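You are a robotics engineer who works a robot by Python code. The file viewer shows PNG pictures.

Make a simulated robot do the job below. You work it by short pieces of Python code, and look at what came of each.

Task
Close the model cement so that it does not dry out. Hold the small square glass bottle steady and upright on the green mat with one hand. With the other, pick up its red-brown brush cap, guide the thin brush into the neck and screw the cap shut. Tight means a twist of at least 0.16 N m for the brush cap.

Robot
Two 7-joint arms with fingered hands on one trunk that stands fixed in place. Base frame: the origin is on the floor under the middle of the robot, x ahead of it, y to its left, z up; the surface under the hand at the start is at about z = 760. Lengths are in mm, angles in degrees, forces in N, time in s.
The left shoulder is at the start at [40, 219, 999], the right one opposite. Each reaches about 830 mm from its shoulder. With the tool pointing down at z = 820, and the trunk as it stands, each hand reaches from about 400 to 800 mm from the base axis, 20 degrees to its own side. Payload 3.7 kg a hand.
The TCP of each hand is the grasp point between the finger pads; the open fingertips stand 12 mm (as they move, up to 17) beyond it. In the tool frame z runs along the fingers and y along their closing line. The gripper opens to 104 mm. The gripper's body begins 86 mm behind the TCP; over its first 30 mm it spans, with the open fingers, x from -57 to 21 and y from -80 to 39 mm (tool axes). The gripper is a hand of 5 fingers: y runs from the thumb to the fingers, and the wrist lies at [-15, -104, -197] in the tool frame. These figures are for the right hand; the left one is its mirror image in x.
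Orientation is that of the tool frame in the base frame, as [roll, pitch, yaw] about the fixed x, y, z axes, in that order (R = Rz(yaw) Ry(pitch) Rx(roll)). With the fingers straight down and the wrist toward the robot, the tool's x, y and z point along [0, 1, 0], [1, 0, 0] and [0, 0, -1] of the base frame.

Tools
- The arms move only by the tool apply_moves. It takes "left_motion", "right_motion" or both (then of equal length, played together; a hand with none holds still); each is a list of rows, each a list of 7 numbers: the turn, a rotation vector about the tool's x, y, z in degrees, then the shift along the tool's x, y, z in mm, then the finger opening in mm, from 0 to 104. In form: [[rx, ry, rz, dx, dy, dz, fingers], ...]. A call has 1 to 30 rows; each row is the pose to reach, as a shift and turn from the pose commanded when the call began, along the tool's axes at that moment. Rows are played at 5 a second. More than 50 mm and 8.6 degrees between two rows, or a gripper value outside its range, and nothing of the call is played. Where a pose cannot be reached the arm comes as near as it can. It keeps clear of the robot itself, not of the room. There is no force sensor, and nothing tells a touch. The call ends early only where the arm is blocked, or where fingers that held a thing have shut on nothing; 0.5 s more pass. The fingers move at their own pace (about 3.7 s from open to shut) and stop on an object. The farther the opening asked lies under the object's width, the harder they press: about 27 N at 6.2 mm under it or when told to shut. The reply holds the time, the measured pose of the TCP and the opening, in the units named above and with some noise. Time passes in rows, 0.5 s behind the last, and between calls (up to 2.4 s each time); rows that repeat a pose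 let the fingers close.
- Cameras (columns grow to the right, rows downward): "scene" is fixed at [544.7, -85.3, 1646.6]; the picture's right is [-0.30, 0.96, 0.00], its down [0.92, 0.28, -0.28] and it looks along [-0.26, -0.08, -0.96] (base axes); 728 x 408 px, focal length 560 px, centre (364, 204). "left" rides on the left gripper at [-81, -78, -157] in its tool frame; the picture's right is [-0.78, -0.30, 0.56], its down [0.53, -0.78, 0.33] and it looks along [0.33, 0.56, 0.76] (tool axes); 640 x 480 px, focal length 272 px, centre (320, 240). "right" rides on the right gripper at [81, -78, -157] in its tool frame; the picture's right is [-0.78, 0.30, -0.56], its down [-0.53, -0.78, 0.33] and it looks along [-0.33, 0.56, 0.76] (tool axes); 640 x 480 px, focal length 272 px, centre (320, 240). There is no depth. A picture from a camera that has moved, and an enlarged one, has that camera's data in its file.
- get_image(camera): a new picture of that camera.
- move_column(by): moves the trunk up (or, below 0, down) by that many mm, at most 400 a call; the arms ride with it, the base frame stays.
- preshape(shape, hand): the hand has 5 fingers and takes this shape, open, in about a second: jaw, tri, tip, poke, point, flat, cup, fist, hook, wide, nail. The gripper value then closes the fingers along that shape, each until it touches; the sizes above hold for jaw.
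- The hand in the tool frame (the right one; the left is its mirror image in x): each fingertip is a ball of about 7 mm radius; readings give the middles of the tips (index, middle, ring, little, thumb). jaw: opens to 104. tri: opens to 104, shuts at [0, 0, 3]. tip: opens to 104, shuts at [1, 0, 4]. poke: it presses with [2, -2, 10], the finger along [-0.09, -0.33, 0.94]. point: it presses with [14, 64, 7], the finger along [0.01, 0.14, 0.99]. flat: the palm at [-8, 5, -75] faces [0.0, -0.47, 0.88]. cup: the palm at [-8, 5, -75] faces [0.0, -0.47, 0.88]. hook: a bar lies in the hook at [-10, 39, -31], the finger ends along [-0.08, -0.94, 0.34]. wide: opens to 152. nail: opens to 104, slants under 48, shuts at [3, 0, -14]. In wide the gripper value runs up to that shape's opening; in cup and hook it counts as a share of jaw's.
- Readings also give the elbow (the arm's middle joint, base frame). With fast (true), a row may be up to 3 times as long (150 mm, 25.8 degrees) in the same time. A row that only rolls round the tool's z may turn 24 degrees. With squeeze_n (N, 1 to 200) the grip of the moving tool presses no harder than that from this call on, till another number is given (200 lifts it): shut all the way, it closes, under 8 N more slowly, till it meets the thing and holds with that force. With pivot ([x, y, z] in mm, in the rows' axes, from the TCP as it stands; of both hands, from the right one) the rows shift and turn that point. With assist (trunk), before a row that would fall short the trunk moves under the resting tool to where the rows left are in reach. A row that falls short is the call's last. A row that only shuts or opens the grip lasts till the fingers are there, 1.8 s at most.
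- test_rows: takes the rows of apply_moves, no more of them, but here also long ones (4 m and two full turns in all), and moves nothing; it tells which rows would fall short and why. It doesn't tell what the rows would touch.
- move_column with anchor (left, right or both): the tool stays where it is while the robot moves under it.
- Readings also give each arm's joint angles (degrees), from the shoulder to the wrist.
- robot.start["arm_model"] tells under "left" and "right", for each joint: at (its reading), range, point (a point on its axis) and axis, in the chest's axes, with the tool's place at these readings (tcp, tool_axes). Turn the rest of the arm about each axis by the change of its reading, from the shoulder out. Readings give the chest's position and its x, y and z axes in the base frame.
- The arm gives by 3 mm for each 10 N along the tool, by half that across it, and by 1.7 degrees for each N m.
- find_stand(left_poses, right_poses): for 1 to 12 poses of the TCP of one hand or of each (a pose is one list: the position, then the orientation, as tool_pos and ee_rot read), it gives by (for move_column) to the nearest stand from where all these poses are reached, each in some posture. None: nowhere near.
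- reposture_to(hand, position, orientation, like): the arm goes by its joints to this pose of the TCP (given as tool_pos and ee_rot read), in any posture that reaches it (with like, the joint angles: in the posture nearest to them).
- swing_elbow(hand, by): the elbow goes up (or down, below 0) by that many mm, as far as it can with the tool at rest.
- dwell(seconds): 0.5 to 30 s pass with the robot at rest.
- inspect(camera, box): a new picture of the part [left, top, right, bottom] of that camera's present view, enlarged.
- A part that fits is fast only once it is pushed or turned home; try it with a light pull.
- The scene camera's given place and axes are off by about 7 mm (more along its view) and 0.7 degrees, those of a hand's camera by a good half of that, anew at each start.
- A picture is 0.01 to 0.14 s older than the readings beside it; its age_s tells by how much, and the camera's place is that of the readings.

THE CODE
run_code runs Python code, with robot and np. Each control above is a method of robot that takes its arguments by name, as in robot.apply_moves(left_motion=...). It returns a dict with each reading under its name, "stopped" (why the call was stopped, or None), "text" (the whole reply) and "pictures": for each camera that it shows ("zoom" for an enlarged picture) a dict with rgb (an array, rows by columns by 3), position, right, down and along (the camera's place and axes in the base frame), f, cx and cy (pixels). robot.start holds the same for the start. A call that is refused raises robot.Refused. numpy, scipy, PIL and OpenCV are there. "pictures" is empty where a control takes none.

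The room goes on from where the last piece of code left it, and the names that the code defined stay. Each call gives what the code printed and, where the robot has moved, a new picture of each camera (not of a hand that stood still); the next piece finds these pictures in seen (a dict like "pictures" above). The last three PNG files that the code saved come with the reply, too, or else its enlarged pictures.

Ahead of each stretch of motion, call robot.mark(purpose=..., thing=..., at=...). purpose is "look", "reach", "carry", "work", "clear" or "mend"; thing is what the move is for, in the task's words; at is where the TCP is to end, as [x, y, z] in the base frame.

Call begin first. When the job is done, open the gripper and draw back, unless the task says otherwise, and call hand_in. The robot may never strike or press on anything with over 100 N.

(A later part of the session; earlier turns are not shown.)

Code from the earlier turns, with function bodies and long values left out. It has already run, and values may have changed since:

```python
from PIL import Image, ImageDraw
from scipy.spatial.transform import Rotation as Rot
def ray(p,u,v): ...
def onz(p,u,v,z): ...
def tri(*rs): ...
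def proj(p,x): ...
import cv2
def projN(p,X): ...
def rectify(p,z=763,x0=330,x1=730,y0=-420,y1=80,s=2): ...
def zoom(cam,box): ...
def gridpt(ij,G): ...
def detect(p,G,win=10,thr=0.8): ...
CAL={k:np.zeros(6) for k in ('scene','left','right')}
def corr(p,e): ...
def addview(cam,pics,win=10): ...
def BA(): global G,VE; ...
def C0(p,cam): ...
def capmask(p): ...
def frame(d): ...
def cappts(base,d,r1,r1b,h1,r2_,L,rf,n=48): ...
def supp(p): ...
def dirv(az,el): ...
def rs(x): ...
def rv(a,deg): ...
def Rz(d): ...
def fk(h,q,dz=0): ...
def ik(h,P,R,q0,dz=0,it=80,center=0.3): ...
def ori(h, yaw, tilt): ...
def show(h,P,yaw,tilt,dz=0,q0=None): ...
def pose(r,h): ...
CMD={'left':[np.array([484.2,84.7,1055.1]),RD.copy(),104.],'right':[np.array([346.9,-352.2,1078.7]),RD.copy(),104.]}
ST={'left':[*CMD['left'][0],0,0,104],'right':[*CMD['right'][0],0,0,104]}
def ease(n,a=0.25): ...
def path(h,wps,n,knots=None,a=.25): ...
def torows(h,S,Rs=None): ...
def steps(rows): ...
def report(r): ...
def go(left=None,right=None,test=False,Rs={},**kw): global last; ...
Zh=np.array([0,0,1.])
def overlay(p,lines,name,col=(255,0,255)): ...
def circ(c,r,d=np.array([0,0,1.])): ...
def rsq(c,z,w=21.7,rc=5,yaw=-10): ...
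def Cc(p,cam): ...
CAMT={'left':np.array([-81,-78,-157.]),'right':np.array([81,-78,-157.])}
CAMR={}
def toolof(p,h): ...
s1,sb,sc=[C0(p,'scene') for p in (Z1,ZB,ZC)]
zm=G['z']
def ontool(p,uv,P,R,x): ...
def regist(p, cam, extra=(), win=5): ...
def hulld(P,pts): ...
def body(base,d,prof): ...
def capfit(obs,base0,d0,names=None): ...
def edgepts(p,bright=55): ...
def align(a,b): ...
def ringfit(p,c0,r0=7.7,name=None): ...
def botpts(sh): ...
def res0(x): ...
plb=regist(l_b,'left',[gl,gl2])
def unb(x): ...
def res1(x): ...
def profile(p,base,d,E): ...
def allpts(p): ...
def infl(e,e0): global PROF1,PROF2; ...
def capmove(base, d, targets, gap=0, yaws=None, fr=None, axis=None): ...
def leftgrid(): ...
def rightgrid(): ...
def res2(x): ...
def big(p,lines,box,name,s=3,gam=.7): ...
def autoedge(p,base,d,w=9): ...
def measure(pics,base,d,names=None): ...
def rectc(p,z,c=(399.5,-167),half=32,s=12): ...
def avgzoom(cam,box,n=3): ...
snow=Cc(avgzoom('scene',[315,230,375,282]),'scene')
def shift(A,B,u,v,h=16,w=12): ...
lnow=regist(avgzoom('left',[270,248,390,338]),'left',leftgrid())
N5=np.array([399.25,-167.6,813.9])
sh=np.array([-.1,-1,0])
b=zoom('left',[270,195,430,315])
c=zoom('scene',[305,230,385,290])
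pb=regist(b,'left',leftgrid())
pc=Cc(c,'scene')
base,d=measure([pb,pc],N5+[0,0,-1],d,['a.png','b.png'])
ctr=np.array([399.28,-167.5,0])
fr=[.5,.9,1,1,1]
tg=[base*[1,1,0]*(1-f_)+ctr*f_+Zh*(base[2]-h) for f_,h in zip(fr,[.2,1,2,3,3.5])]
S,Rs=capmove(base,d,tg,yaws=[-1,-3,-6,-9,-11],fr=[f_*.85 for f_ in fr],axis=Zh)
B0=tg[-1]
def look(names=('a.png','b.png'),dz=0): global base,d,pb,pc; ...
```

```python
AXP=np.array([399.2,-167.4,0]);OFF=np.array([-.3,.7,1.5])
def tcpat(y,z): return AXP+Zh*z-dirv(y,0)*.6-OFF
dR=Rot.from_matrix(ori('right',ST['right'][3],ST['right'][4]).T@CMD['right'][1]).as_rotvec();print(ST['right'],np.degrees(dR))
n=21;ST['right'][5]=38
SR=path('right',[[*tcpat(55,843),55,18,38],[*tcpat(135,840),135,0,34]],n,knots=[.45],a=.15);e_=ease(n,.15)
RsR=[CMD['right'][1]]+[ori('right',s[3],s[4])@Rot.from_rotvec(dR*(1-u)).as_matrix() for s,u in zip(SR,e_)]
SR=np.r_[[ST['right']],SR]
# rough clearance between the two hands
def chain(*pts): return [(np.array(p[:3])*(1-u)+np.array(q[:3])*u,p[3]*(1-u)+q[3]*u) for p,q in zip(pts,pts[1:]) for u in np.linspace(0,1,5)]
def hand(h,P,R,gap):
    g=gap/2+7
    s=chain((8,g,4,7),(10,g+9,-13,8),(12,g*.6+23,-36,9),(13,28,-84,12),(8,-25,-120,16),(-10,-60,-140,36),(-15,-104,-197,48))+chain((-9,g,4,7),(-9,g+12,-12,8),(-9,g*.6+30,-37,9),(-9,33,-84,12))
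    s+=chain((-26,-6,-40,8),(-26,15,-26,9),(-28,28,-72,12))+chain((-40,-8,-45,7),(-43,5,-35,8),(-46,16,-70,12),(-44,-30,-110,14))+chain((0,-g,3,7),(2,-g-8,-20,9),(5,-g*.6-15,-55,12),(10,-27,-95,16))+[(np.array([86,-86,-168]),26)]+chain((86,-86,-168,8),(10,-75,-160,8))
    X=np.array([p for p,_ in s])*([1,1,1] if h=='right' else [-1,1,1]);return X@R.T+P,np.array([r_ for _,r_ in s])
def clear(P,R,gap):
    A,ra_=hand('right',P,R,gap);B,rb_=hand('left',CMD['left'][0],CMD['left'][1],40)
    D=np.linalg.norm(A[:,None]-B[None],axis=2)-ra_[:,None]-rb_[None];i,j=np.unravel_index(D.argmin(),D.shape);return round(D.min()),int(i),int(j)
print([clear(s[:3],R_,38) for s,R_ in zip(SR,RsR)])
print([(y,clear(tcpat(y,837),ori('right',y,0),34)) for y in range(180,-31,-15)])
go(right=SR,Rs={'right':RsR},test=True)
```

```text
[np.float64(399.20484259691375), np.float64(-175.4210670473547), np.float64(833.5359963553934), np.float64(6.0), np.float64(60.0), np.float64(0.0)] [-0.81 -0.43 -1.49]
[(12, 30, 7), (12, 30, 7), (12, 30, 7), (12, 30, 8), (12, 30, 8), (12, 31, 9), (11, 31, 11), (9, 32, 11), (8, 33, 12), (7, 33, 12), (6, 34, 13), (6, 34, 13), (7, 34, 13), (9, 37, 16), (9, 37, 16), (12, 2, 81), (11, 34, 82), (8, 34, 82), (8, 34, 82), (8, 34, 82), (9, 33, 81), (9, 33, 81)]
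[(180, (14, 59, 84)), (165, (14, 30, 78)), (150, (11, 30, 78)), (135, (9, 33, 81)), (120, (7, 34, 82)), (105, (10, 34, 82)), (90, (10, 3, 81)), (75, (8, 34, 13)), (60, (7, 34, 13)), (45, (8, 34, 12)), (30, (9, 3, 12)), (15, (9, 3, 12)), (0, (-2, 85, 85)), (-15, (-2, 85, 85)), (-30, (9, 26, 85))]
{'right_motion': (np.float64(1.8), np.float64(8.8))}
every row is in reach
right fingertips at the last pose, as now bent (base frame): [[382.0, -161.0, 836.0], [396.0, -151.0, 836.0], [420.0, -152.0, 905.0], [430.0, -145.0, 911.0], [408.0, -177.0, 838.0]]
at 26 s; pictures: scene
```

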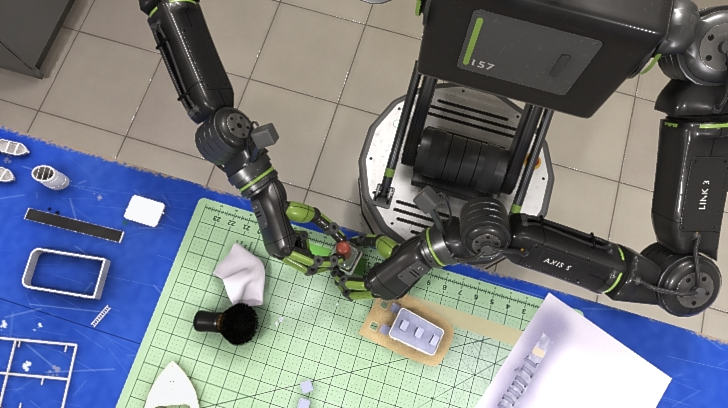

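```python
n=25;ST['right'][5]=36
SR=path('right',[[*tcpat(55,845),55,18,36],[*tcpat(160,841),160,0,32]],n,knots=[.38],a=.13);e_=ease(n,.13)
RsR=[CMD['right'][1]]+[ori('right',s[3],s[4])@Rot.from_rotvec(dR*(1-u)).as_matrix() for s,u in zip(SR,e_)]
SR=np.r_[[ST['right']],SR]
go(right=SR,Rs={'right':RsR},test=True)
t_=robot.test_rows(right_motion=torows('right',SR,RsR))['text']
if 'every row is in reach' in t_:
    robot.mark(purpose='reach',thing='red-brown brush cap',at=[float(v) for v in SR[-1][:3]])
    r=go(right=SR,Rs={'right':RsR})
    b=zoom('left',[270,195,430,315]);a=zoom('right',[250,225,410,345])
```

```text
{'right_motion': (np.float64(2.0), np.float64(8.5))}
every row is in reach
right fingertips at the last pose, as now bent (base frame): [[381.0, -169.0, 837.0], [389.0, -154.0, 837.0], [412.0, -145.0, 906.0], [418.0, -134.0, 912.0], [411.0, -172.0, 839.0]]
{'right_motion': (np.float64(2.0), np.float64(8.5))}
t 32.5 stopped None chest [2.5, 0.3, 1001.8]
left [ 400.9 -162.3  783.3] err [-0.36  1.32  0.75] [ 0.2  -0.03 -0.1 ] gap 32.7 
   tips [[-8.7, 23.6, 4.2], [7.9, 25.6, 4.5], [-0.2, -26.9, 3.5]] q [57.5, 18.6, -77.1, 114.4, 26.6, -54.6, 104.2] elb [300.4, 304.0, 840.0]
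right [ 398.4 -166.5  839.7] err [-1.66  1.81  0.2 ] [ 0.15 -0.16 -0.1 ] gap 31.5 
   tips [[8.0, 23.1, 3.5], [-8.9, 24.0, 3.6], [-0.7, -23.2, 3.3]] q [89.3, 38.4, -82.3, 89.4, 125.7, -107.0, -101.1] elb [299.6, -401.6, 1002.4]
["right joints allow a turn about the tool's z of: [250.0, -80.0]"]
at 33 s; pictures: scene, right, 131_zoom.png, 132_zoom.png
```

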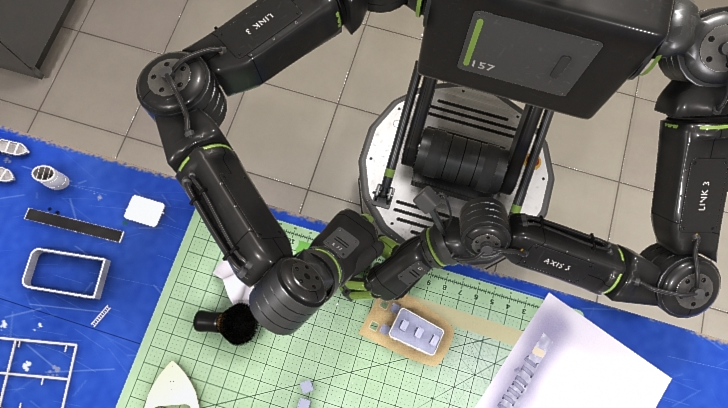

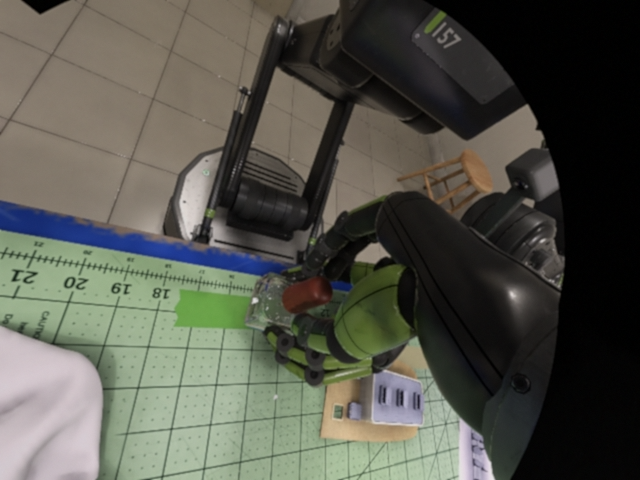

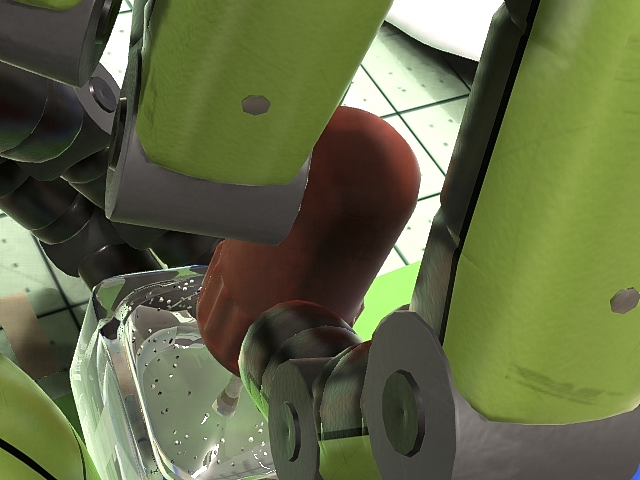

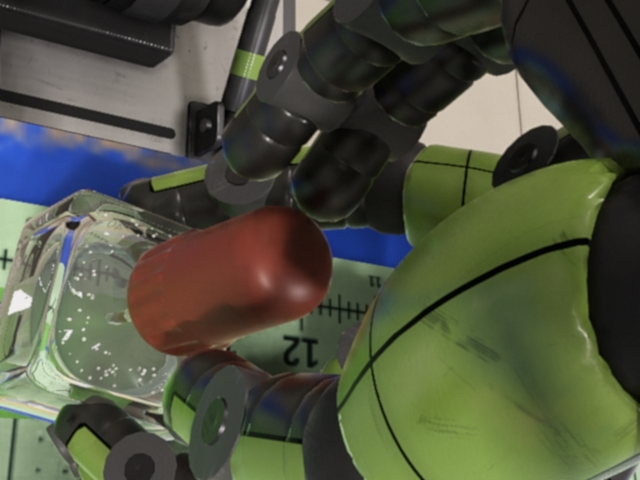

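```python
pb=regist(b,'left',leftgrid());pa=regist(a,'right',[zoom('right',[90,290,343,480])])
base,d=measure([pb,pa],base,-Zh,['a.png','b.png'])
def tool_from_reg(p,h='right'):
    B=np.stack([p['right'],p['down'],p['along']],1)@Rot.from_rotvec(np.radians(CAL[h][3:])).as_matrix().T
    R=B@CAMR[h].T;return p['position']-B@CAL[h][:3]-R@CAMT[h],R
P,R=tool_from_reg(pa);print(P,R.T@(base-d*29-P))
P,R=pose(last,'right');print(P,R.T@(base-d*29-P))
def offat(y): return np.array([np.interp(y,[20,160],v) for v in ([-.2,-1.4],[.6,1.6],[1.2,.3])])
def tcpat(y,z): return AXP+Zh*z-dirv(y,0)*.6-offat(y)
def stroke(y0,y1,z0,z1,gap,n,a=.12): return [[*tcpat(y0+(y1-y0)*u,z0+(z1-z0)*u),y0+(y1-y0)*u,0,gap] for u in ease(n,a)]
go(right=stroke(160,28,840,838.5,0,18),test=True)
```

```text
reg left 52 [-0.21  1.19  0.15  0.08  0.08  0.09]
reg right 20 [-0.17 -0.25 -0.49 -0.03 -0.01 -0.06]
cap base [ 399.25 -167.69  807.55] d [0.0111, 0.0072, -0.9999] cost 18.0
[ 398.63 -167.7   840.48] [ 0.1  -0.34  3.93]
[ 398.4 -166.5  839.7] [ 1.14 -0.97  3.15]
{'right_motion': (np.float64(1.4), np.float64(8.3))}
every row is in reach
right fingertips at the last pose, as now bent (base frame): [[415.0, -149.0, 834.0], [424.0, -164.0, 834.0], [404.0, -192.0, 893.0], [408.0, -203.0, 900.0], [377.0, -178.0, 835.0]]
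at 33 s; pictures: scene, a.png, b.png
```

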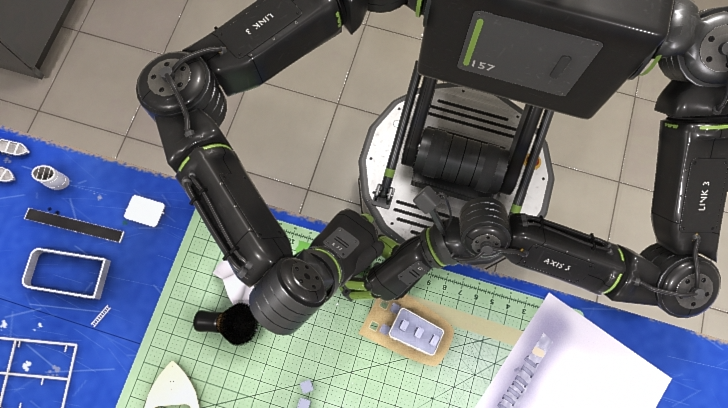

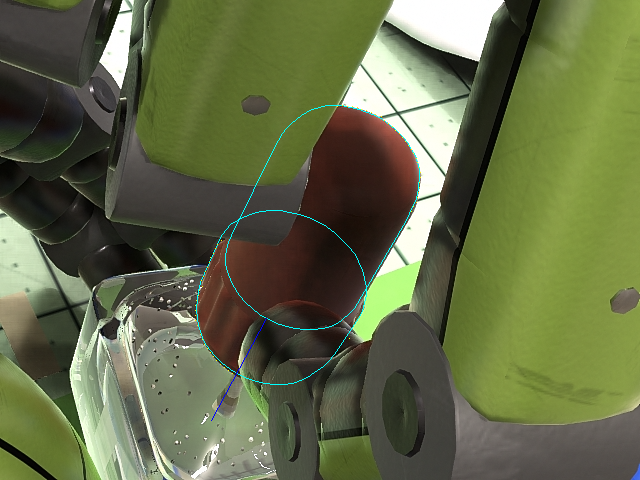

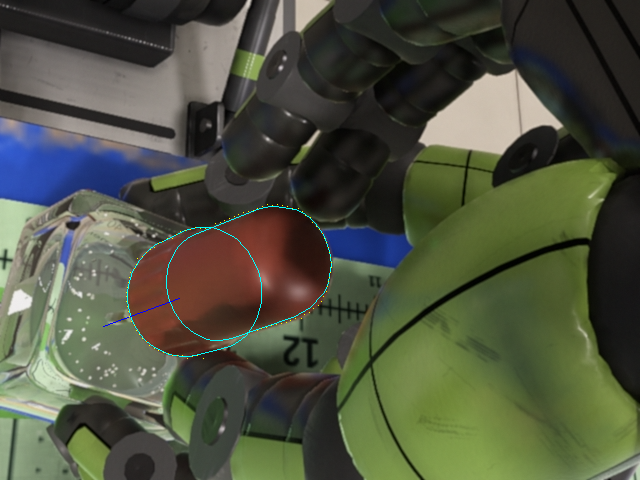

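```python
def offat(y): return np.array([np.interp(y,[20,160],v) for v in ([-.2,-1.4],[.4,1.0],[1.3,.6])])
S=[[*ST['right'][:5],0],[*tcpat(160,839.8),160,0,0]]+stroke(160,28,839.6,838,0,18)
robot.mark(purpose='work',thing='red-brown brush cap',at=[float(v) for v in S[-1][:3]])
r=go(right=S,squeeze_n=22)
def bottleturn(ref=None,name=None):
    ref=lnow if ref is None else ref
    p=regist(avgzoom('left',[270,248,390,338],2),'left',leftgrid());A=[];y=[]
    for n,u,v,z in (('TL',130,98,zm+31),('BL',97,209,zm+2),('label',450,374,zm+24),('label2',440,408,zm+14),('blob',145,155,zm+31),('blob2',463,338,zm+31),('near',230,372,zm+31)):
        s,q=shift(ref['rgb'],p['rgb'],u,v,16,26);X=onz(ref,u,v,z);D=onz(p,u+s[0],v+s[1],z)-X;print(n,q,D[:2],end='; ')
        if q>.7: r_=X-N5;A+=[[1,0,-r_[1]],[0,1,r_[0]]];y+=list(D[:2])
    if len(y)>=4: x=np.linalg.lstsq(np.array(A),np.array(y),rcond=None)[0];print('\nbottle shift',x[:2],'turn %.2f'%np.degrees(x[2]))
    if name: Image.fromarray(p['rgb']).save(name)
    return p
def look2(dz=0):
    global pb,pa,base,d
    pb=regist(zoom('left',[270,195,430,315]),'left',leftgrid());pa=regist(zoom('right',[250,240,370,330]),'right',[robot.get_image(camera='right')['pictures']['right']])
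    base,d=measure([pb,pa],base+[0,0,dz],-Zh)
    Image.fromarray(pb['rgb']).save('a.png');Image.fromarray(pa['rgb']).save('b.png')
    P,R=tool_from_reg(pa);print('tool',P,'cap in tool',R.T@(base-d*29-P),'off',P-CMD['right'][0])
    return bottleturn(name='c.png')
lk=look2(-1)
```

```text
{'right_motion': (np.float64(1.2), np.float64(8.3))}
t 37.7 stopped None chest [1.1, -2.2, 1001.3]
left [ 400.8 -162.2  783.2] err [-0.46  1.42  0.65] [ 0.2  -0.03 -0.1 ] gap 33.5 
   tips [[-8.7, 23.6, 4.2], [7.9, 24.5, 3.9], [-0.2, -26.9, 3.5]] q [57.5, 18.7, -77.1, 114.2, 26.8, -54.4, 104.0] elb [300.4, 304.0, 840.0]
right [ 399.  -166.8  839.6] err [0.06 1.32 2.86] [ 0.31  0.05 -0.2 ] gap 11.6 
   tips [[9.5, 12.2, 4.7], [-9.7, 12.9, 2.5], [-0.3, -14.4, 3.3]] q [96.4, 64.6, -89.2, 134.4, 70.2, -65.7, 47.4] elb [193.2, -498.2, 1015.7]
["right joints allow a turn about the tool's z of: [120.0, -210.0]"]
reg left 65 [-0.27  1.2   0.19  0.08  0.08  0.09]
reg right 8 [-0.43 -0.49  0.74  0.1  -0.13 -0.05]
cap base [ 399.08 -167.65  806.38] d [-0.0236, 0.0063, -0.9997] cost 11.1
tool [ 399.05 -168.47  838.71] cap in tool [0.22 0.92 3.34] off [ 0.11 -0.36  1.97]
reg left 62 [-0.26  1.18  0.18  0.08  0.08  0.09]
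TL 0.95 [-0.15 -0.07]; BL 0.99 [-0.19 -0.13]; label 0.9 [ 0.02 -0.45]; label2 0.93 [-0.05 -0.37]; blob 0.98 [-0.11 -0.1 ]; blob2 0.97 [ 0.09 -0.46]; near 0.96 [-0.02 -0.33]; 
bottle shift [-0.01 -0.25] turn 0.38
at 38 s; pictures: scene, right, a.png, b.png, c.png
```

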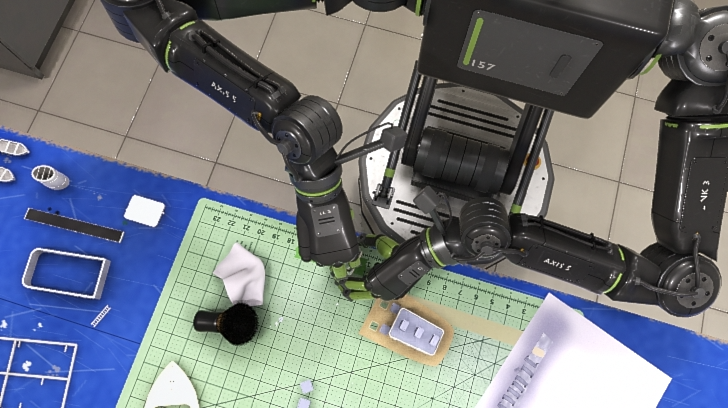

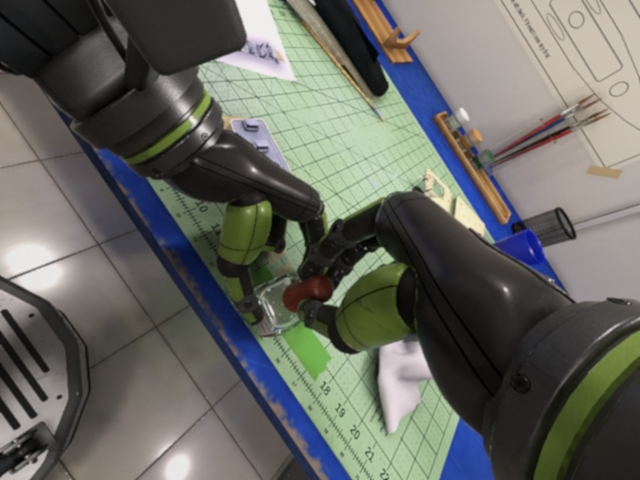

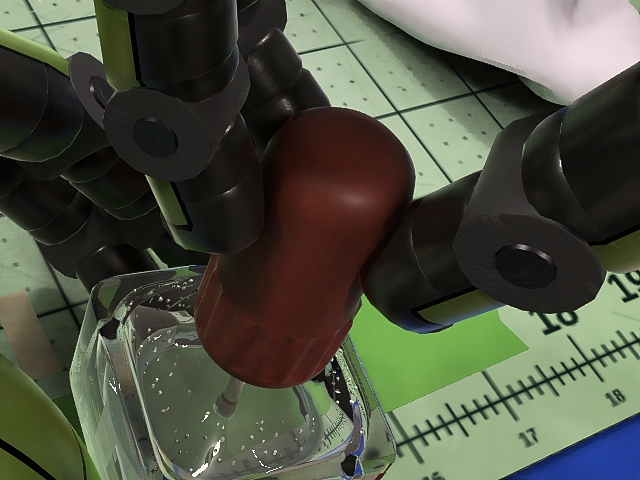

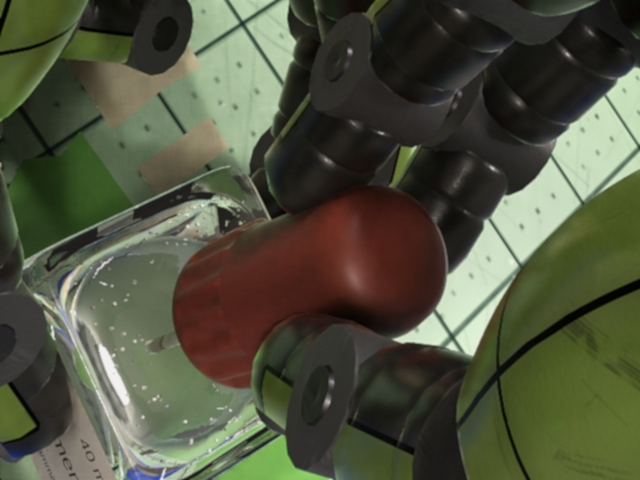

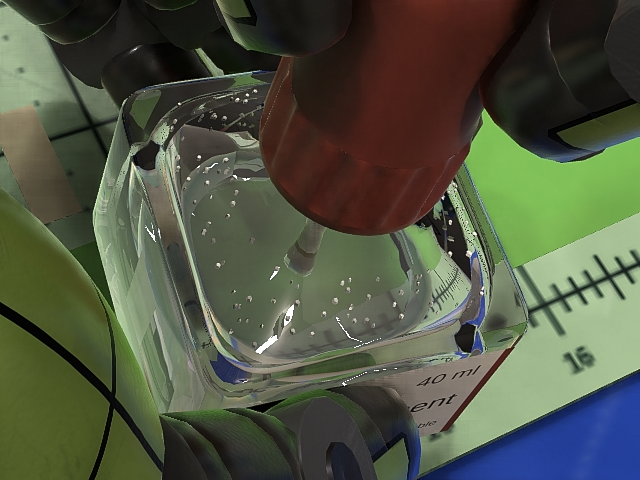

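```python
def back(y1,n=8,gap=29):
    s=list(ST['right']);y0=s[3]
    return [[*s[:5],gap]]+[[*s[:3],y0+(y1-y0)*u,0,gap] for u in ease(n,.2)]
robot.mark(purpose='reach',thing='red-brown brush cap',at=[float(v) for v in tcpat(150,838.8)])
r=go(right=back(150)+[[*tcpat(150,838.8),150,0,29]])
S=[[*ST['right'][:5],0]]+stroke(150,28,838.7,837.4,0,18,a=.17)
robot.mark(purpose='work',thing='red-brown brush cap',at=[float(v) for v in S[-1][:3]])
r=go(right=S)
lk=look2(-1)
```

```text
{'right_motion': (np.float64(2.6), np.float64(19.1))}
t 40.8 stopped None chest [2.1, -0.0, 1002.2]
left [ 400.8 -162.3  783.2] err [-0.46  1.32  0.65] [ 0.09 -0.08 -0.02] gap 33.5 
   tips [[-9.5, 22.9, 4.3], [7.9, 24.5, 3.9], [-0.2, -26.9, 3.5]] q [57.5, 18.6, -77.1, 114.4, 26.6, -54.6, 104.2] elb [300.4, 304.0, 840.0]
right [ 400.3 -166.7  837.5] err [-0.73  1.96 -0.65] [0.19 0.12 0.2 ] gap 29.1 
   tips [[9.1, 21.6, 3.0], [-8.7, 21.3, 4.3], [-1.6, -23.5, 2.4]] q [89.1, 41.0, -82.5, 90.4, 126.5, -102.0, -94.5] elb [292.2, -412.1, 1001.5]
["right joints allow a turn about the tool's z of: [240.0, -90.0]"]
{'right_motion': (np.float64(0.2), np.float64(8.2))}
t 45.8 stopped None chest [0.8, -0.7, 1002.8]
left [ 400.8 -162.2  783.5] err [-0.46  1.42  0.95] [ 0.1  -0.02 -0.  ] gap 33.5 
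   tips [[-9.5, 22.9, 4.3], [9.1, 24.6, 3.9], [-0.2, -26.9, 3.5]] q [57.5, 18.7, -77.1, 114.3, 26.8, -54.4, 104.1] elb [300.4, 304.0, 840.0]
right [ 399.2 -167.8  837.7] err [0.26 0.32 1.56] [0.22 0.01 0.1 ] gap 11.9 
   tips [[8.9, 13.1, 3.8], [-10.6, 11.3, 2.9], [2.3, -14.0, 1.9]] q [97.3, 64.7, -90.7, 134.3, 70.1, -64.8, 47.1] elb [190.1, -497.2, 1021.4]
["right joints allow a turn about the tool's z of: [120.0, -210.0]"]
reg left 65 [-0.29  1.22  0.12  0.08  0.08  0.1 ]
reg right 7 [ 0.41  0.36  0.49  0.08 -0.13 -0.04]
cap base [ 398.62 -166.81  806.23] d [-0.0198, -0.0143, -0.9997] cost 13.6
tool [ 399.5  -168.38  837.51] cap in tool [1.89 0.65 2.31] off [ 0.56 -0.27  1.37]
reg left 63 [-0.29  1.21  0.12  0.08  0.08  0.09]
TL 0.94 [-0.28  0.21]; BL 0.99 [-0.39 -0.25]; label 0.89 [-0.08 -0.38]; label2 0.91 [-0.09 -0.67]; blob 0.98 [-0.34  0.2 ]; blob2 0.97 [-0.02 -0.43]; near 0.93 [-0.26 -0.07]; 
bottle shift [-0.14 -0.16] turn 0.60
at 46 s; pictures: scene, a.png, b.png, c.png
```

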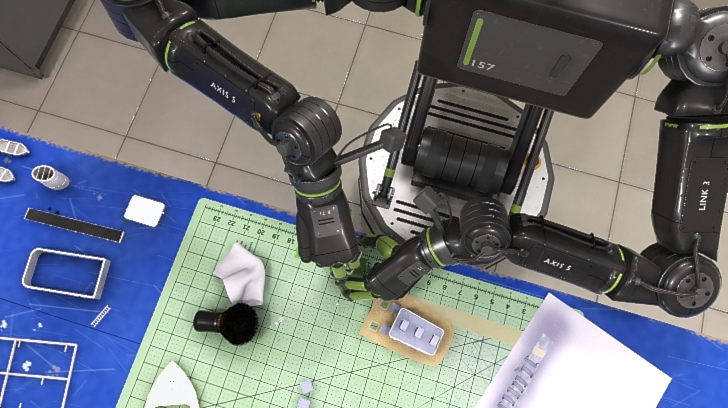

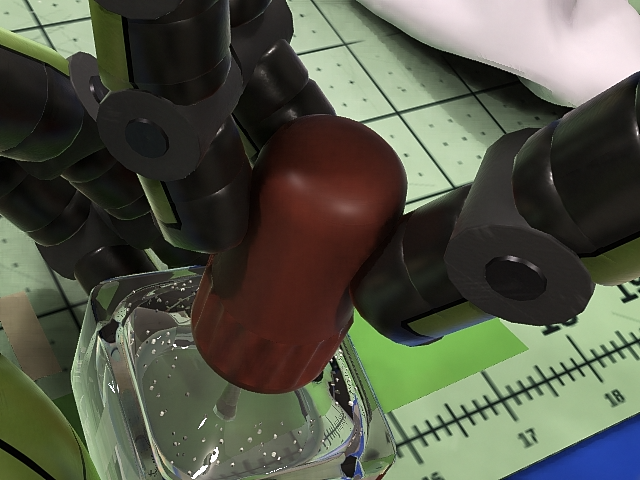

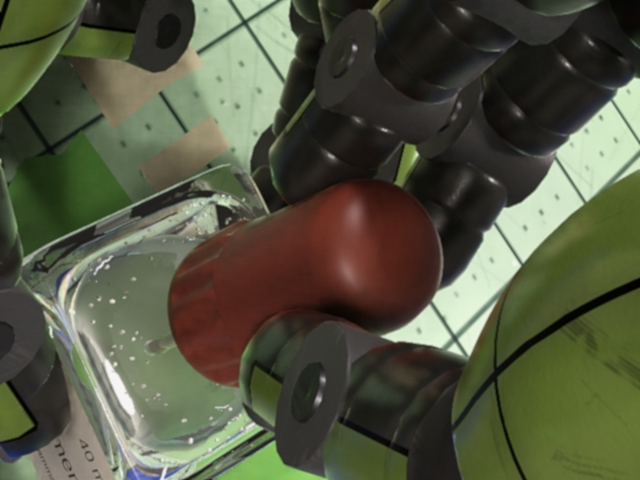

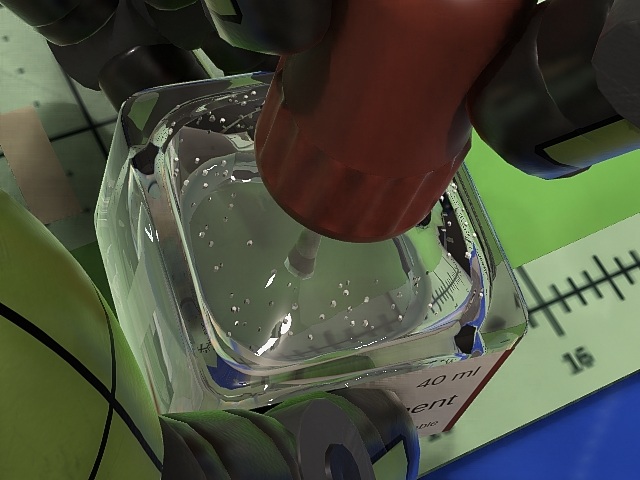

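```python
def rg28(): return [zoom('right',[270,20,470,170]),zoom('right',[270,330,450,465]),zoom('right',[300,100,460,220])]
def look3():
    global pb,pa,base,d
    pb=regist(avgzoom('left',[270,195,430,315],2),'left',leftgrid());pa=regist(avgzoom('right',[245,255,355,337],3),'right',rg28())
    base,d=measure([pb,pa],base,d,['a.png','b.png'])
    P,R=tool_from_reg(pa);print('tool',P,'cap in tool',R.T@(base-d*29-P),'off',P-CMD['right'][0],'rot',np.degrees(Rot.from_matrix(R@CMD['right'][1].T).as_rotvec()))
    return dict(pa=pa,pb=pb,base=base,d=d)
K2=look3();K2['l']=lk
```

```text
reg left 65 [-0.29  1.22  0.12  0.08  0.08  0.1 ]
reg right 94 [-0.02  0.22  1.06  0.   -0.04 -0.07]
cap base [ 398.62 -166.83  806.21] d [-0.0179, -0.0164, -0.9997] cost 13.1
tool [ 399.73 -168.45  837.02] cap in tool [2.12 0.46 1.83] off [ 0.79 -0.33  0.88] rot [ 0.26 -0.1  -0.04]
at 46 s; pictures: a.png, b.png
```

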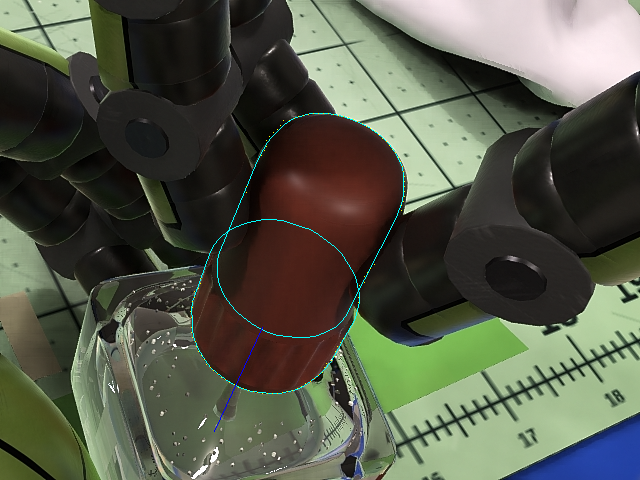

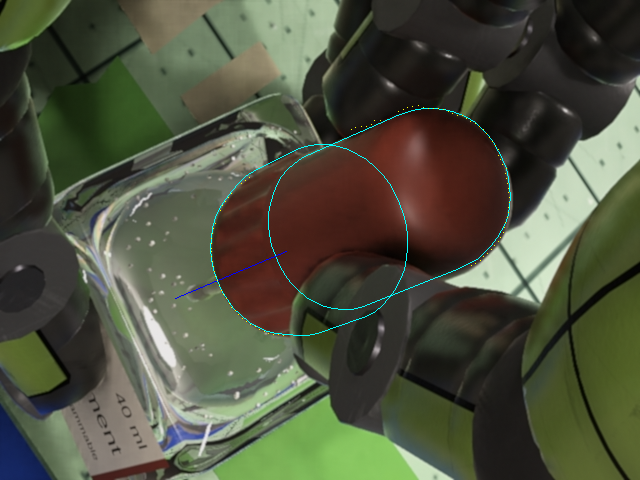

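```python
def offat(y): return np.array([np.interp(y,[20,160],v) for v in ([.3,-1.0],[-.1,1.0],[1.0,.2])])
robot.mark(purpose='reach',thing='red-brown brush cap',at=[float(v) for v in tcpat(150,838)])
r=go(right=back(150)+[[*tcpat(150,838),150,0,29]])
S=[[*ST['right'][:5],0]]+stroke(150,85,837.8,836.8,0,10,a=.2)
robot.mark(purpose='work',thing='red-brown brush cap',at=[float(v) for v in S[-1][:3]])
r=go(right=S)
def rg28(): return [zoom('right',[270,20,470,170]),zoom('right',[220,330,420,480]),zoom('right',[60,260,300,440])]
K3=look3();K3['l']=bottleturn(name='c.png')
```

```text
{'right_motion': (np.float64(2.4), np.float64(19.1))}
t 48.8 stopped None chest [1.4, -0.4, 1004.5]
left [ 400.7 -162.3  783.2] err [-0.56  1.32  0.65] [ 0.2  -0.03 -0.1 ] gap 33.5 
   tips [[-9.5, 22.9, 4.3], [9.1, 24.6, 3.9], [-0.2, -26.9, 3.5]] q [57.2, 18.6, -77.2, 114.2, 26.3, -54.4, 104.1] elb [300.6, 302.6, 843.0]
right [ 399.9 -168.   839.7] err [-0.73  0.62  1.96] [ 0.31 -0.06  0.2 ] gap 30.5 
   tips [[8.5, 21.1, 4.0], [-7.5, 21.7, 3.3], [0.4, -22.7, 3.8]] q [89.5, 41.4, -83.2, 90.6, 126.9, -101.6, -95.1] elb [289.8, -416.3, 1006.0]
["right joints allow a turn about the tool's z of: [270.0, -90.0]"]
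{'right_motion': (np.float64(0.2), np.float64(8.1))}
t 52.4 stopped None chest [1.8, -1.4, 1003.4]
left [ 400.9 -162.3  783.3] err [-0.36  1.32  0.75] [ 0.11  0.05 -0.08] gap 33.6 
   tips [[-9.5, 22.9, 4.3], [9.1, 24.6, 3.9], [1.3, -26.5, 3.2]] q [57.4, 18.6, -77.1, 114.2, 26.7, -54.4, 104.1] elb [300.4, 301.6, 842.8]
right [ 398.5 -166.9  837.8] err [-0.95  1.51  1.63] [ 0.21  0.08 -0.2 ] gap 13.2 
   tips [[8.1, 13.4, 3.3], [-9.8, 13.2, 3.0], [1.1, -13.7, 2.2]] q [91.7, 61.8, -85.7, 113.4, 114.5, -64.2, -37.0] elb [206.6, -487.7, 1010.6]
["right joints allow a turn about the tool's z of: [200.0, -160.0]"]
reg left 69 [-0.27  1.28  0.18  0.08  0.08  0.1 ]
reg right 23 [-0.18  0.19  0.47 -0.01 -0.08 -0.09]
cap base [ 398.97 -167.3   805.07] d [-0.0092, 0.0048, -0.9999] cost 22.6
tool [ 399.29 -168.33  838.92] cap in tool [0.13 0.88 4.85] off [-0.17  0.08  2.74] rot [ 0.09  0.04 -0.31]
reg left 67 [-0.28  1.28  0.18  0.08  0.08  0.1 ]
TL 0.92 [0.08 0.02]; BL 1.0 [ 0.05 -0.  ]; label 0.79 [0.   0.18]; label2 0.96 [-0.01  0.18]; blob 0.98 [0.13 0.04]; blob2 0.98 [-0.02  0.2 ]; near 0.95 [0.17 0.17]; 
bottle shift [0.03 0.09] turn -0.24
at 52 s; pictures: scene, right, a.png, b.png, c.png
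```

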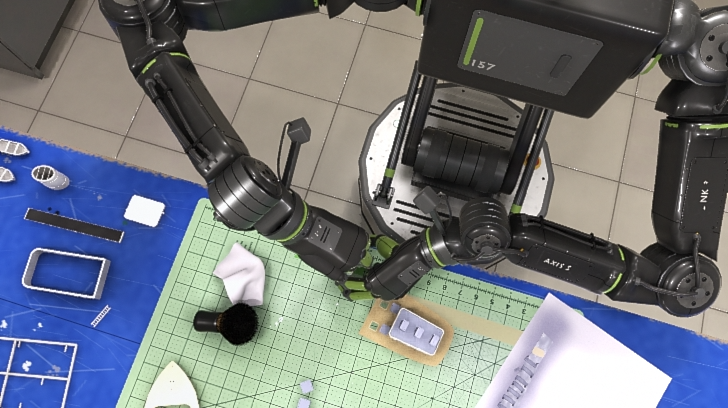

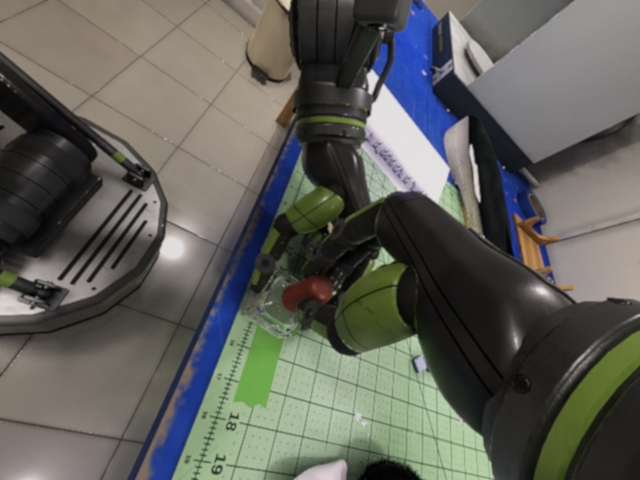

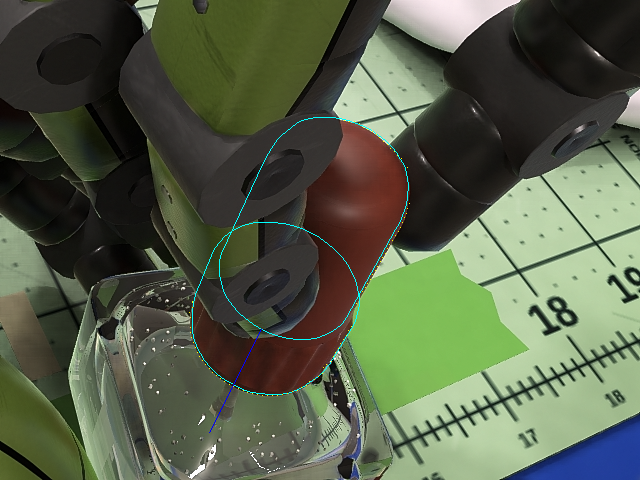

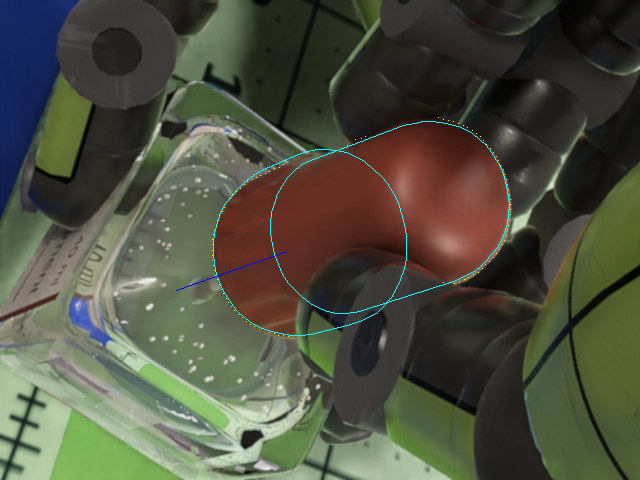

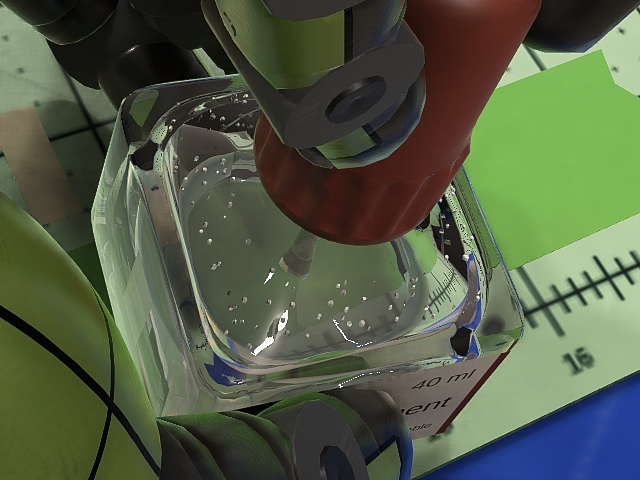

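```python
S=stroke(85,28,836.8,836,0,9,a=.2)
robot.mark(purpose='work',thing='red-brown brush cap',at=[float(v) for v in S[-1][:3]])
r=go(right=S)
K4=look3();K4['l']=bottleturn(name='c.png')
```

```text
{'right_motion': (np.float64(0.2), np.float64(7.9))}
t 54.7 stopped None chest [-0.0, -1.3, 1002.7]
left [ 400.8 -162.5  783.4] err [-0.46  1.12  0.85] [ 0.1  -0.02 -0.4 ] gap 33.7 
   tips [[-9.1, 24.5, 4.0], [8.6, 26.1, 4.6], [1.1, -24.8, 3.1]] q [57.7, 18.6, -77.2, 114.0, 27.3, -54.2, 103.7] elb [306.0, 306.0, 842.8]
right [ 397.5 -164.6  837.9] err [-0.94  3.04  2.85] [ 0.28 -0.53  0.3 ] gap 11.7 
   tips [[10.2, 9.2, 3.2], [-9.0, 14.3, 3.0], [-5.7, -13.2, 1.2]] q [97.8, 64.6, -91.2, 134.8, 69.7, -64.8, 47.7] elb [195.0, -497.0, 1025.0]
["right joints allow a turn about the tool's z of: [120.0, -210.0]"]
reg left 66 [ 0.01  1.18 -1.05  0.03  0.01  0.01]
reg right 54 [-0.16 -0.98  0.14  0.08 -0.07 -0.06]
cap base [ 399.37 -167.74  804.68] d [-0.0181, 0.0032, -0.9998] cost 11.3
tool [ 397.8  -166.63  837.95] cap in tool [-2.04  1.25  4.29] off [-0.64  1.01  2.9 ] rot [ 0.19 -0.44  0.12]
reg left 64 [ 0.01  1.17 -1.05  0.03  0.01  0.01]
TL 0.93 [ 1.12 -1.42]; BL 0.98 [ 1.19 -1.45]; label 0.77 [0.17 0.66]; label2 0.87 [0.04 0.65]; blob 0.94 [ 1.15 -1.06]; blob2 0.93 [0.07 0.46]; near 0.79 [1.32 0.09]; 
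bottle shift [ 0.42 -0.46] turn -2.48
at 55 s; pictures: scene, right, a.png, b.png, c.png
```

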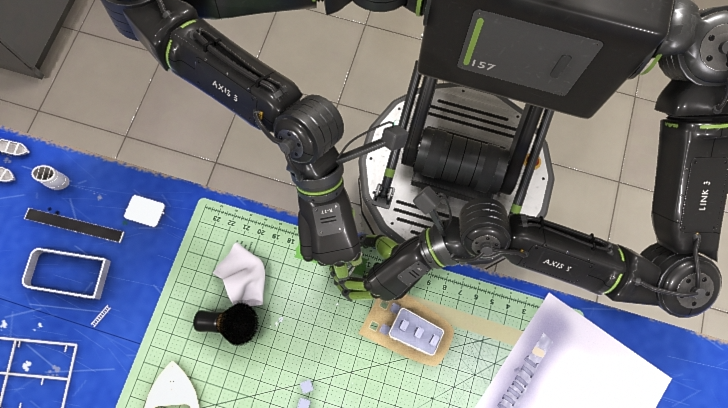

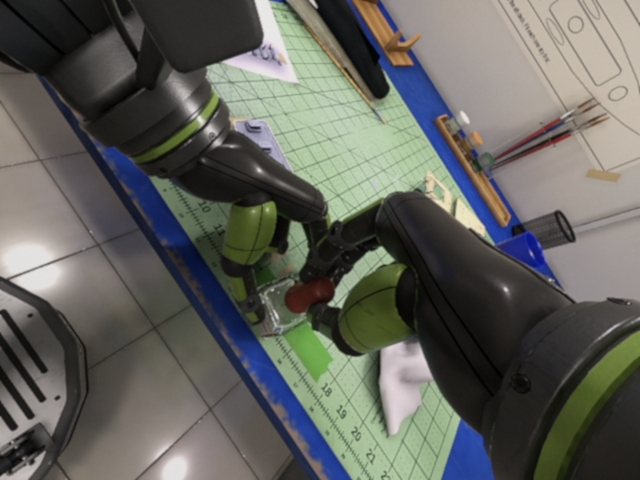

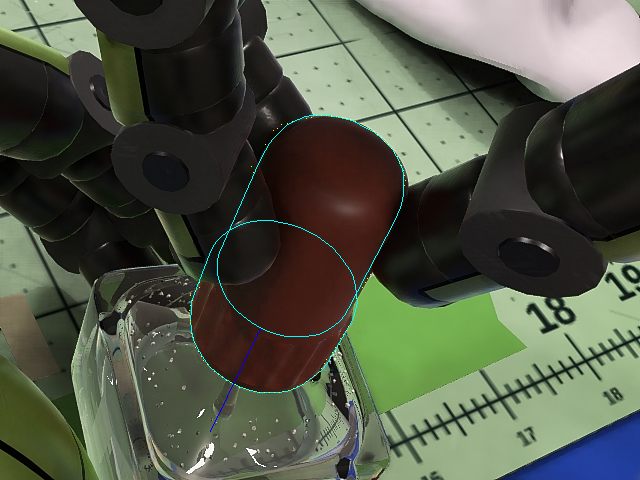

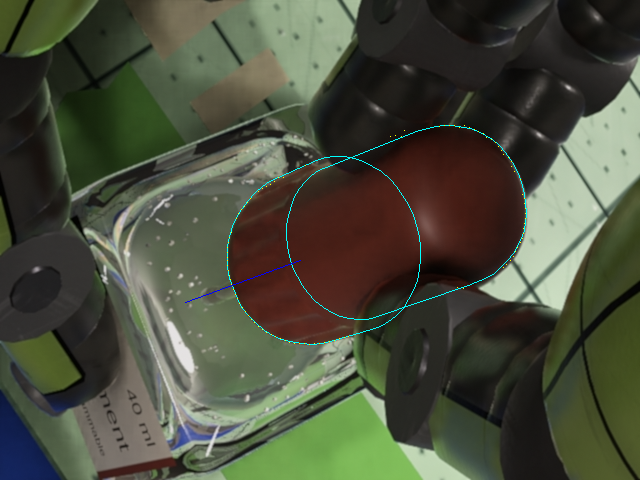

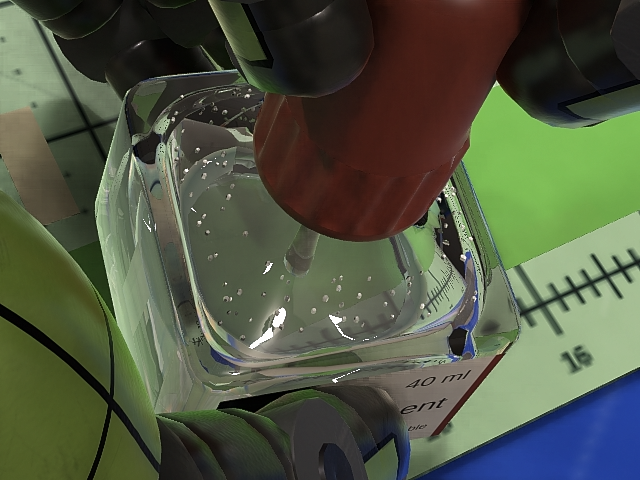

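```python
def unwrap(p,base,d,a0,a1,r=11.3,h0=-2,h1=16):
    az=np.radians(np.arange(a0,a1,.2));hs=np.arange(h1,h0,-.12)
    Ra=align(Zh+[1e-9,0,0],-d);X=base+(np.stack(np.broadcast_arrays(r*np.cos(az)[None],r*np.sin(az)[None],hs[:,None]),-1))@Ra.T
    uv,_=projN(p,X);return cv2.remap(p['rgb'],(uv[...,0]-.5).astype('f4'),(uv[...,1]-.5).astype('f4'),cv2.INTER_CUBIC)
def strips(Ks,name,a0=70,a1=210):
    out=[]
    for K in Ks:
        u=unwrap(K['l'],K['base'],K['d'],a0,a1).astype('f4').sum(2);u=cv2.GaussianBlur(u,(0,0),sigmaX=1.5,sigmaY=3)
        u=u/cv2.GaussianBlur(u,(0,0),40);out.append(np.clip(128+(u-1)*520,0,255).astype('u1'));out.append(np.zeros((4,u.shape[1]),'u1'))
    im=Image.fromarray(np.vstack(out)).convert('RGB');dr=ImageDraw.Draw(im)
    for a_ in range(a0,a1,10):
        for k in range(len(Ks)): dr.line([((a_-a0)*5,k*154),((a_-a0)*5,k*154+14)],fill='red');dr.text(((a_-a0)*5+2,k*154),str(a_),fill='red')
    im.save(name)
strips([K2,K3,K4],'a.png')
```

```text
at 55 s; pictures: a.png
```

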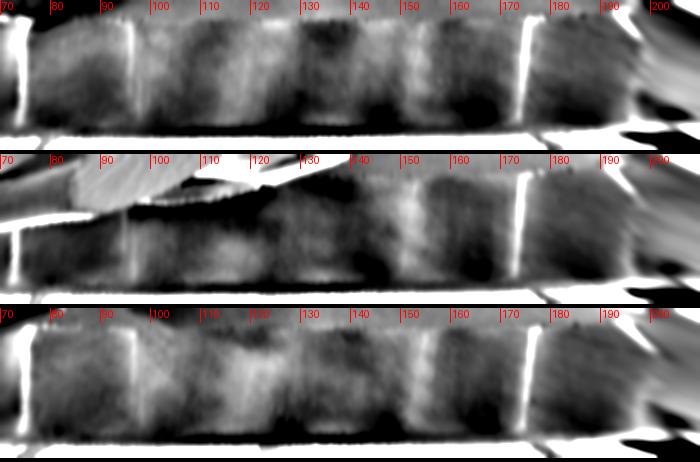

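```python
robot.mark(purpose='reach',thing='red-brown brush cap',at=[float(v) for v in tcpat(92,835.5)])
r=go(right=back(92,n=5,gap=30)+[[*tcpat(92,835.3),92,0,30]])
K5=look3();K5['l']=bottleturn()
S=[[*ST['right'][:5],0]]+stroke(92,54,835.2,834.5,0,8,a=.25)
robot.mark(purpose='work',thing='red-brown brush cap',at=[float(v) for v in S[-1][:3]])
r=go(right=S,squeeze_n=30)
K6=look3();K6['l']=bottleturn()
strips([K4,K5,K6],'c.png')
```

```text
{'right_motion': (np.float64(1.4), np.float64(16.0))}
t 57.1 stopped None chest [0.4, -1.7, 1002.3]
left [ 400.6 -162.5  783.4] err [-0.66  1.12  0.85] [-0.01 -0.06 -0.12] gap 33.4 
   tips [[-8.0, 23.9, 3.5], [9.1, 25.3, 3.7], [0.1, -26.5, 4.2]] q [57.5, 18.6, -77.1, 114.4, 26.6, -54.6, 104.1] elb [298.8, 298.1, 842.9]
right [ 400.3 -167.3  836.2] err [0.71 1.17 1.49] [ 0.3  -0.09  0.2 ] gap 30.8 
   tips [[9.3, 21.3, 3.5], [-9.3, 22.2, 3.6], [-0.4, -22.9, 2.8]] q [92.2, 59.8, -86.6, 110.2, 118.6, -67.2, -46.0] elb [216.6, -481.4, 1008.4]
["right joints allow a turn about the tool's z of: [210.0, -150.0]"]
reg left 70 [ 0.37  0.01 -1.28 -0.02  0.06  0.15]
reg right 25 [ 1.29 -0.17  0.06  0.01  0.03 -0.12]
cap base [ 398.9  -168.1   804.89] d [-0.006, 0.0008, -1.0] cost 18.6
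tool [ 400.01 -168.26  836.47] cap in tool [0.94 0.16 2.58] off [0.42 0.2  1.76] rot [ 0.27 -0.11  0.03]
reg left 68 [ 0.37  0.01 -1.28 -0.02  0.06  0.15]
TL 0.83 [-0.43 -0.03]; BL 0.99 [-0.67  0.01]; label 0.88 [-0.05 -0.9 ]; label2 0.89 [-0.06 -0.91]; blob 0.98 [-0.47 -0.16]; blob2 0.97 [ 0.02 -0.84]; near 0.93 [-0.4  -0.67]; 
bottle shift [-0.16 -0.43] turn 1.06
{'right_motion': (np.float64(0.2), np.float64(6.3))}
t 60.2 stopped None chest [0.1, -1.8, 1002.6]
left [ 400.3 -162.6  783.3] err [-0.96  1.02  0.75] [ 0.21  0.03 -0.48] gap 33.3 
   tips [[-8.9, 22.4, 4.2], [8.5, 24.6, 4.0], [1.3, -25.7, 2.2]] q [57.7, 18.7, -77.1, 114.2, 27.1, -54.3, 103.8] elb [301.7, 302.5, 843.4]
right [ 398.4 -167.2  835.9] err [-0.46  0.85  2.21] [ 0.46 -0.21  0.4 ] gap 8.5 
   tips [[9.3, 11.6, 4.3], [-8.2, 12.2, 4.2], [-5.5, -14.0, 2.4]] q [97.7, 66.7, -92.4, 126.0, 91.5, -54.8, 6.1] elb [183.9, -504.7, 1021.8]
["right joints allow a turn about the tool's z of: [170.0, -190.0]"]
reg left 70 [ 1.46  0.01 -0.68  0.03 -0.04 -0.02]
reg right 33 [ 0.08 -0.93 -0.12  0.01 -0.01 -0.04]
cap base [ 398.17 -167.65  804.83] d [-0.0043, 0.0034, -1.0] cost 11.8
tool [ 399.58 -167.98  835.92] cap in tool [ 1.18 -0.57  2.09] off [0.72 0.08 2.23] rot [ 0.33 -0.25  0.3 ]
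reg left 68 [ 1.44  0.02 -0.67  0.03 -0.03 -0.02]
TL 0.9 [-0.18 -1.18]; BL 0.98 [-0.25 -1.15]; label 0.8 [-0.98  0.55]; label2 0.85 [-1.01  0.49]; blob 0.95 [-0.17 -0.85]; blob2 0.95 [-1.05  0.33]; near 0.88 [-0.06  0.1 ]; 
bottle shift [-0.77 -0.38] turn -1.97
at 60 s; pictures: scene, right, a.png, b.png, c.png
```

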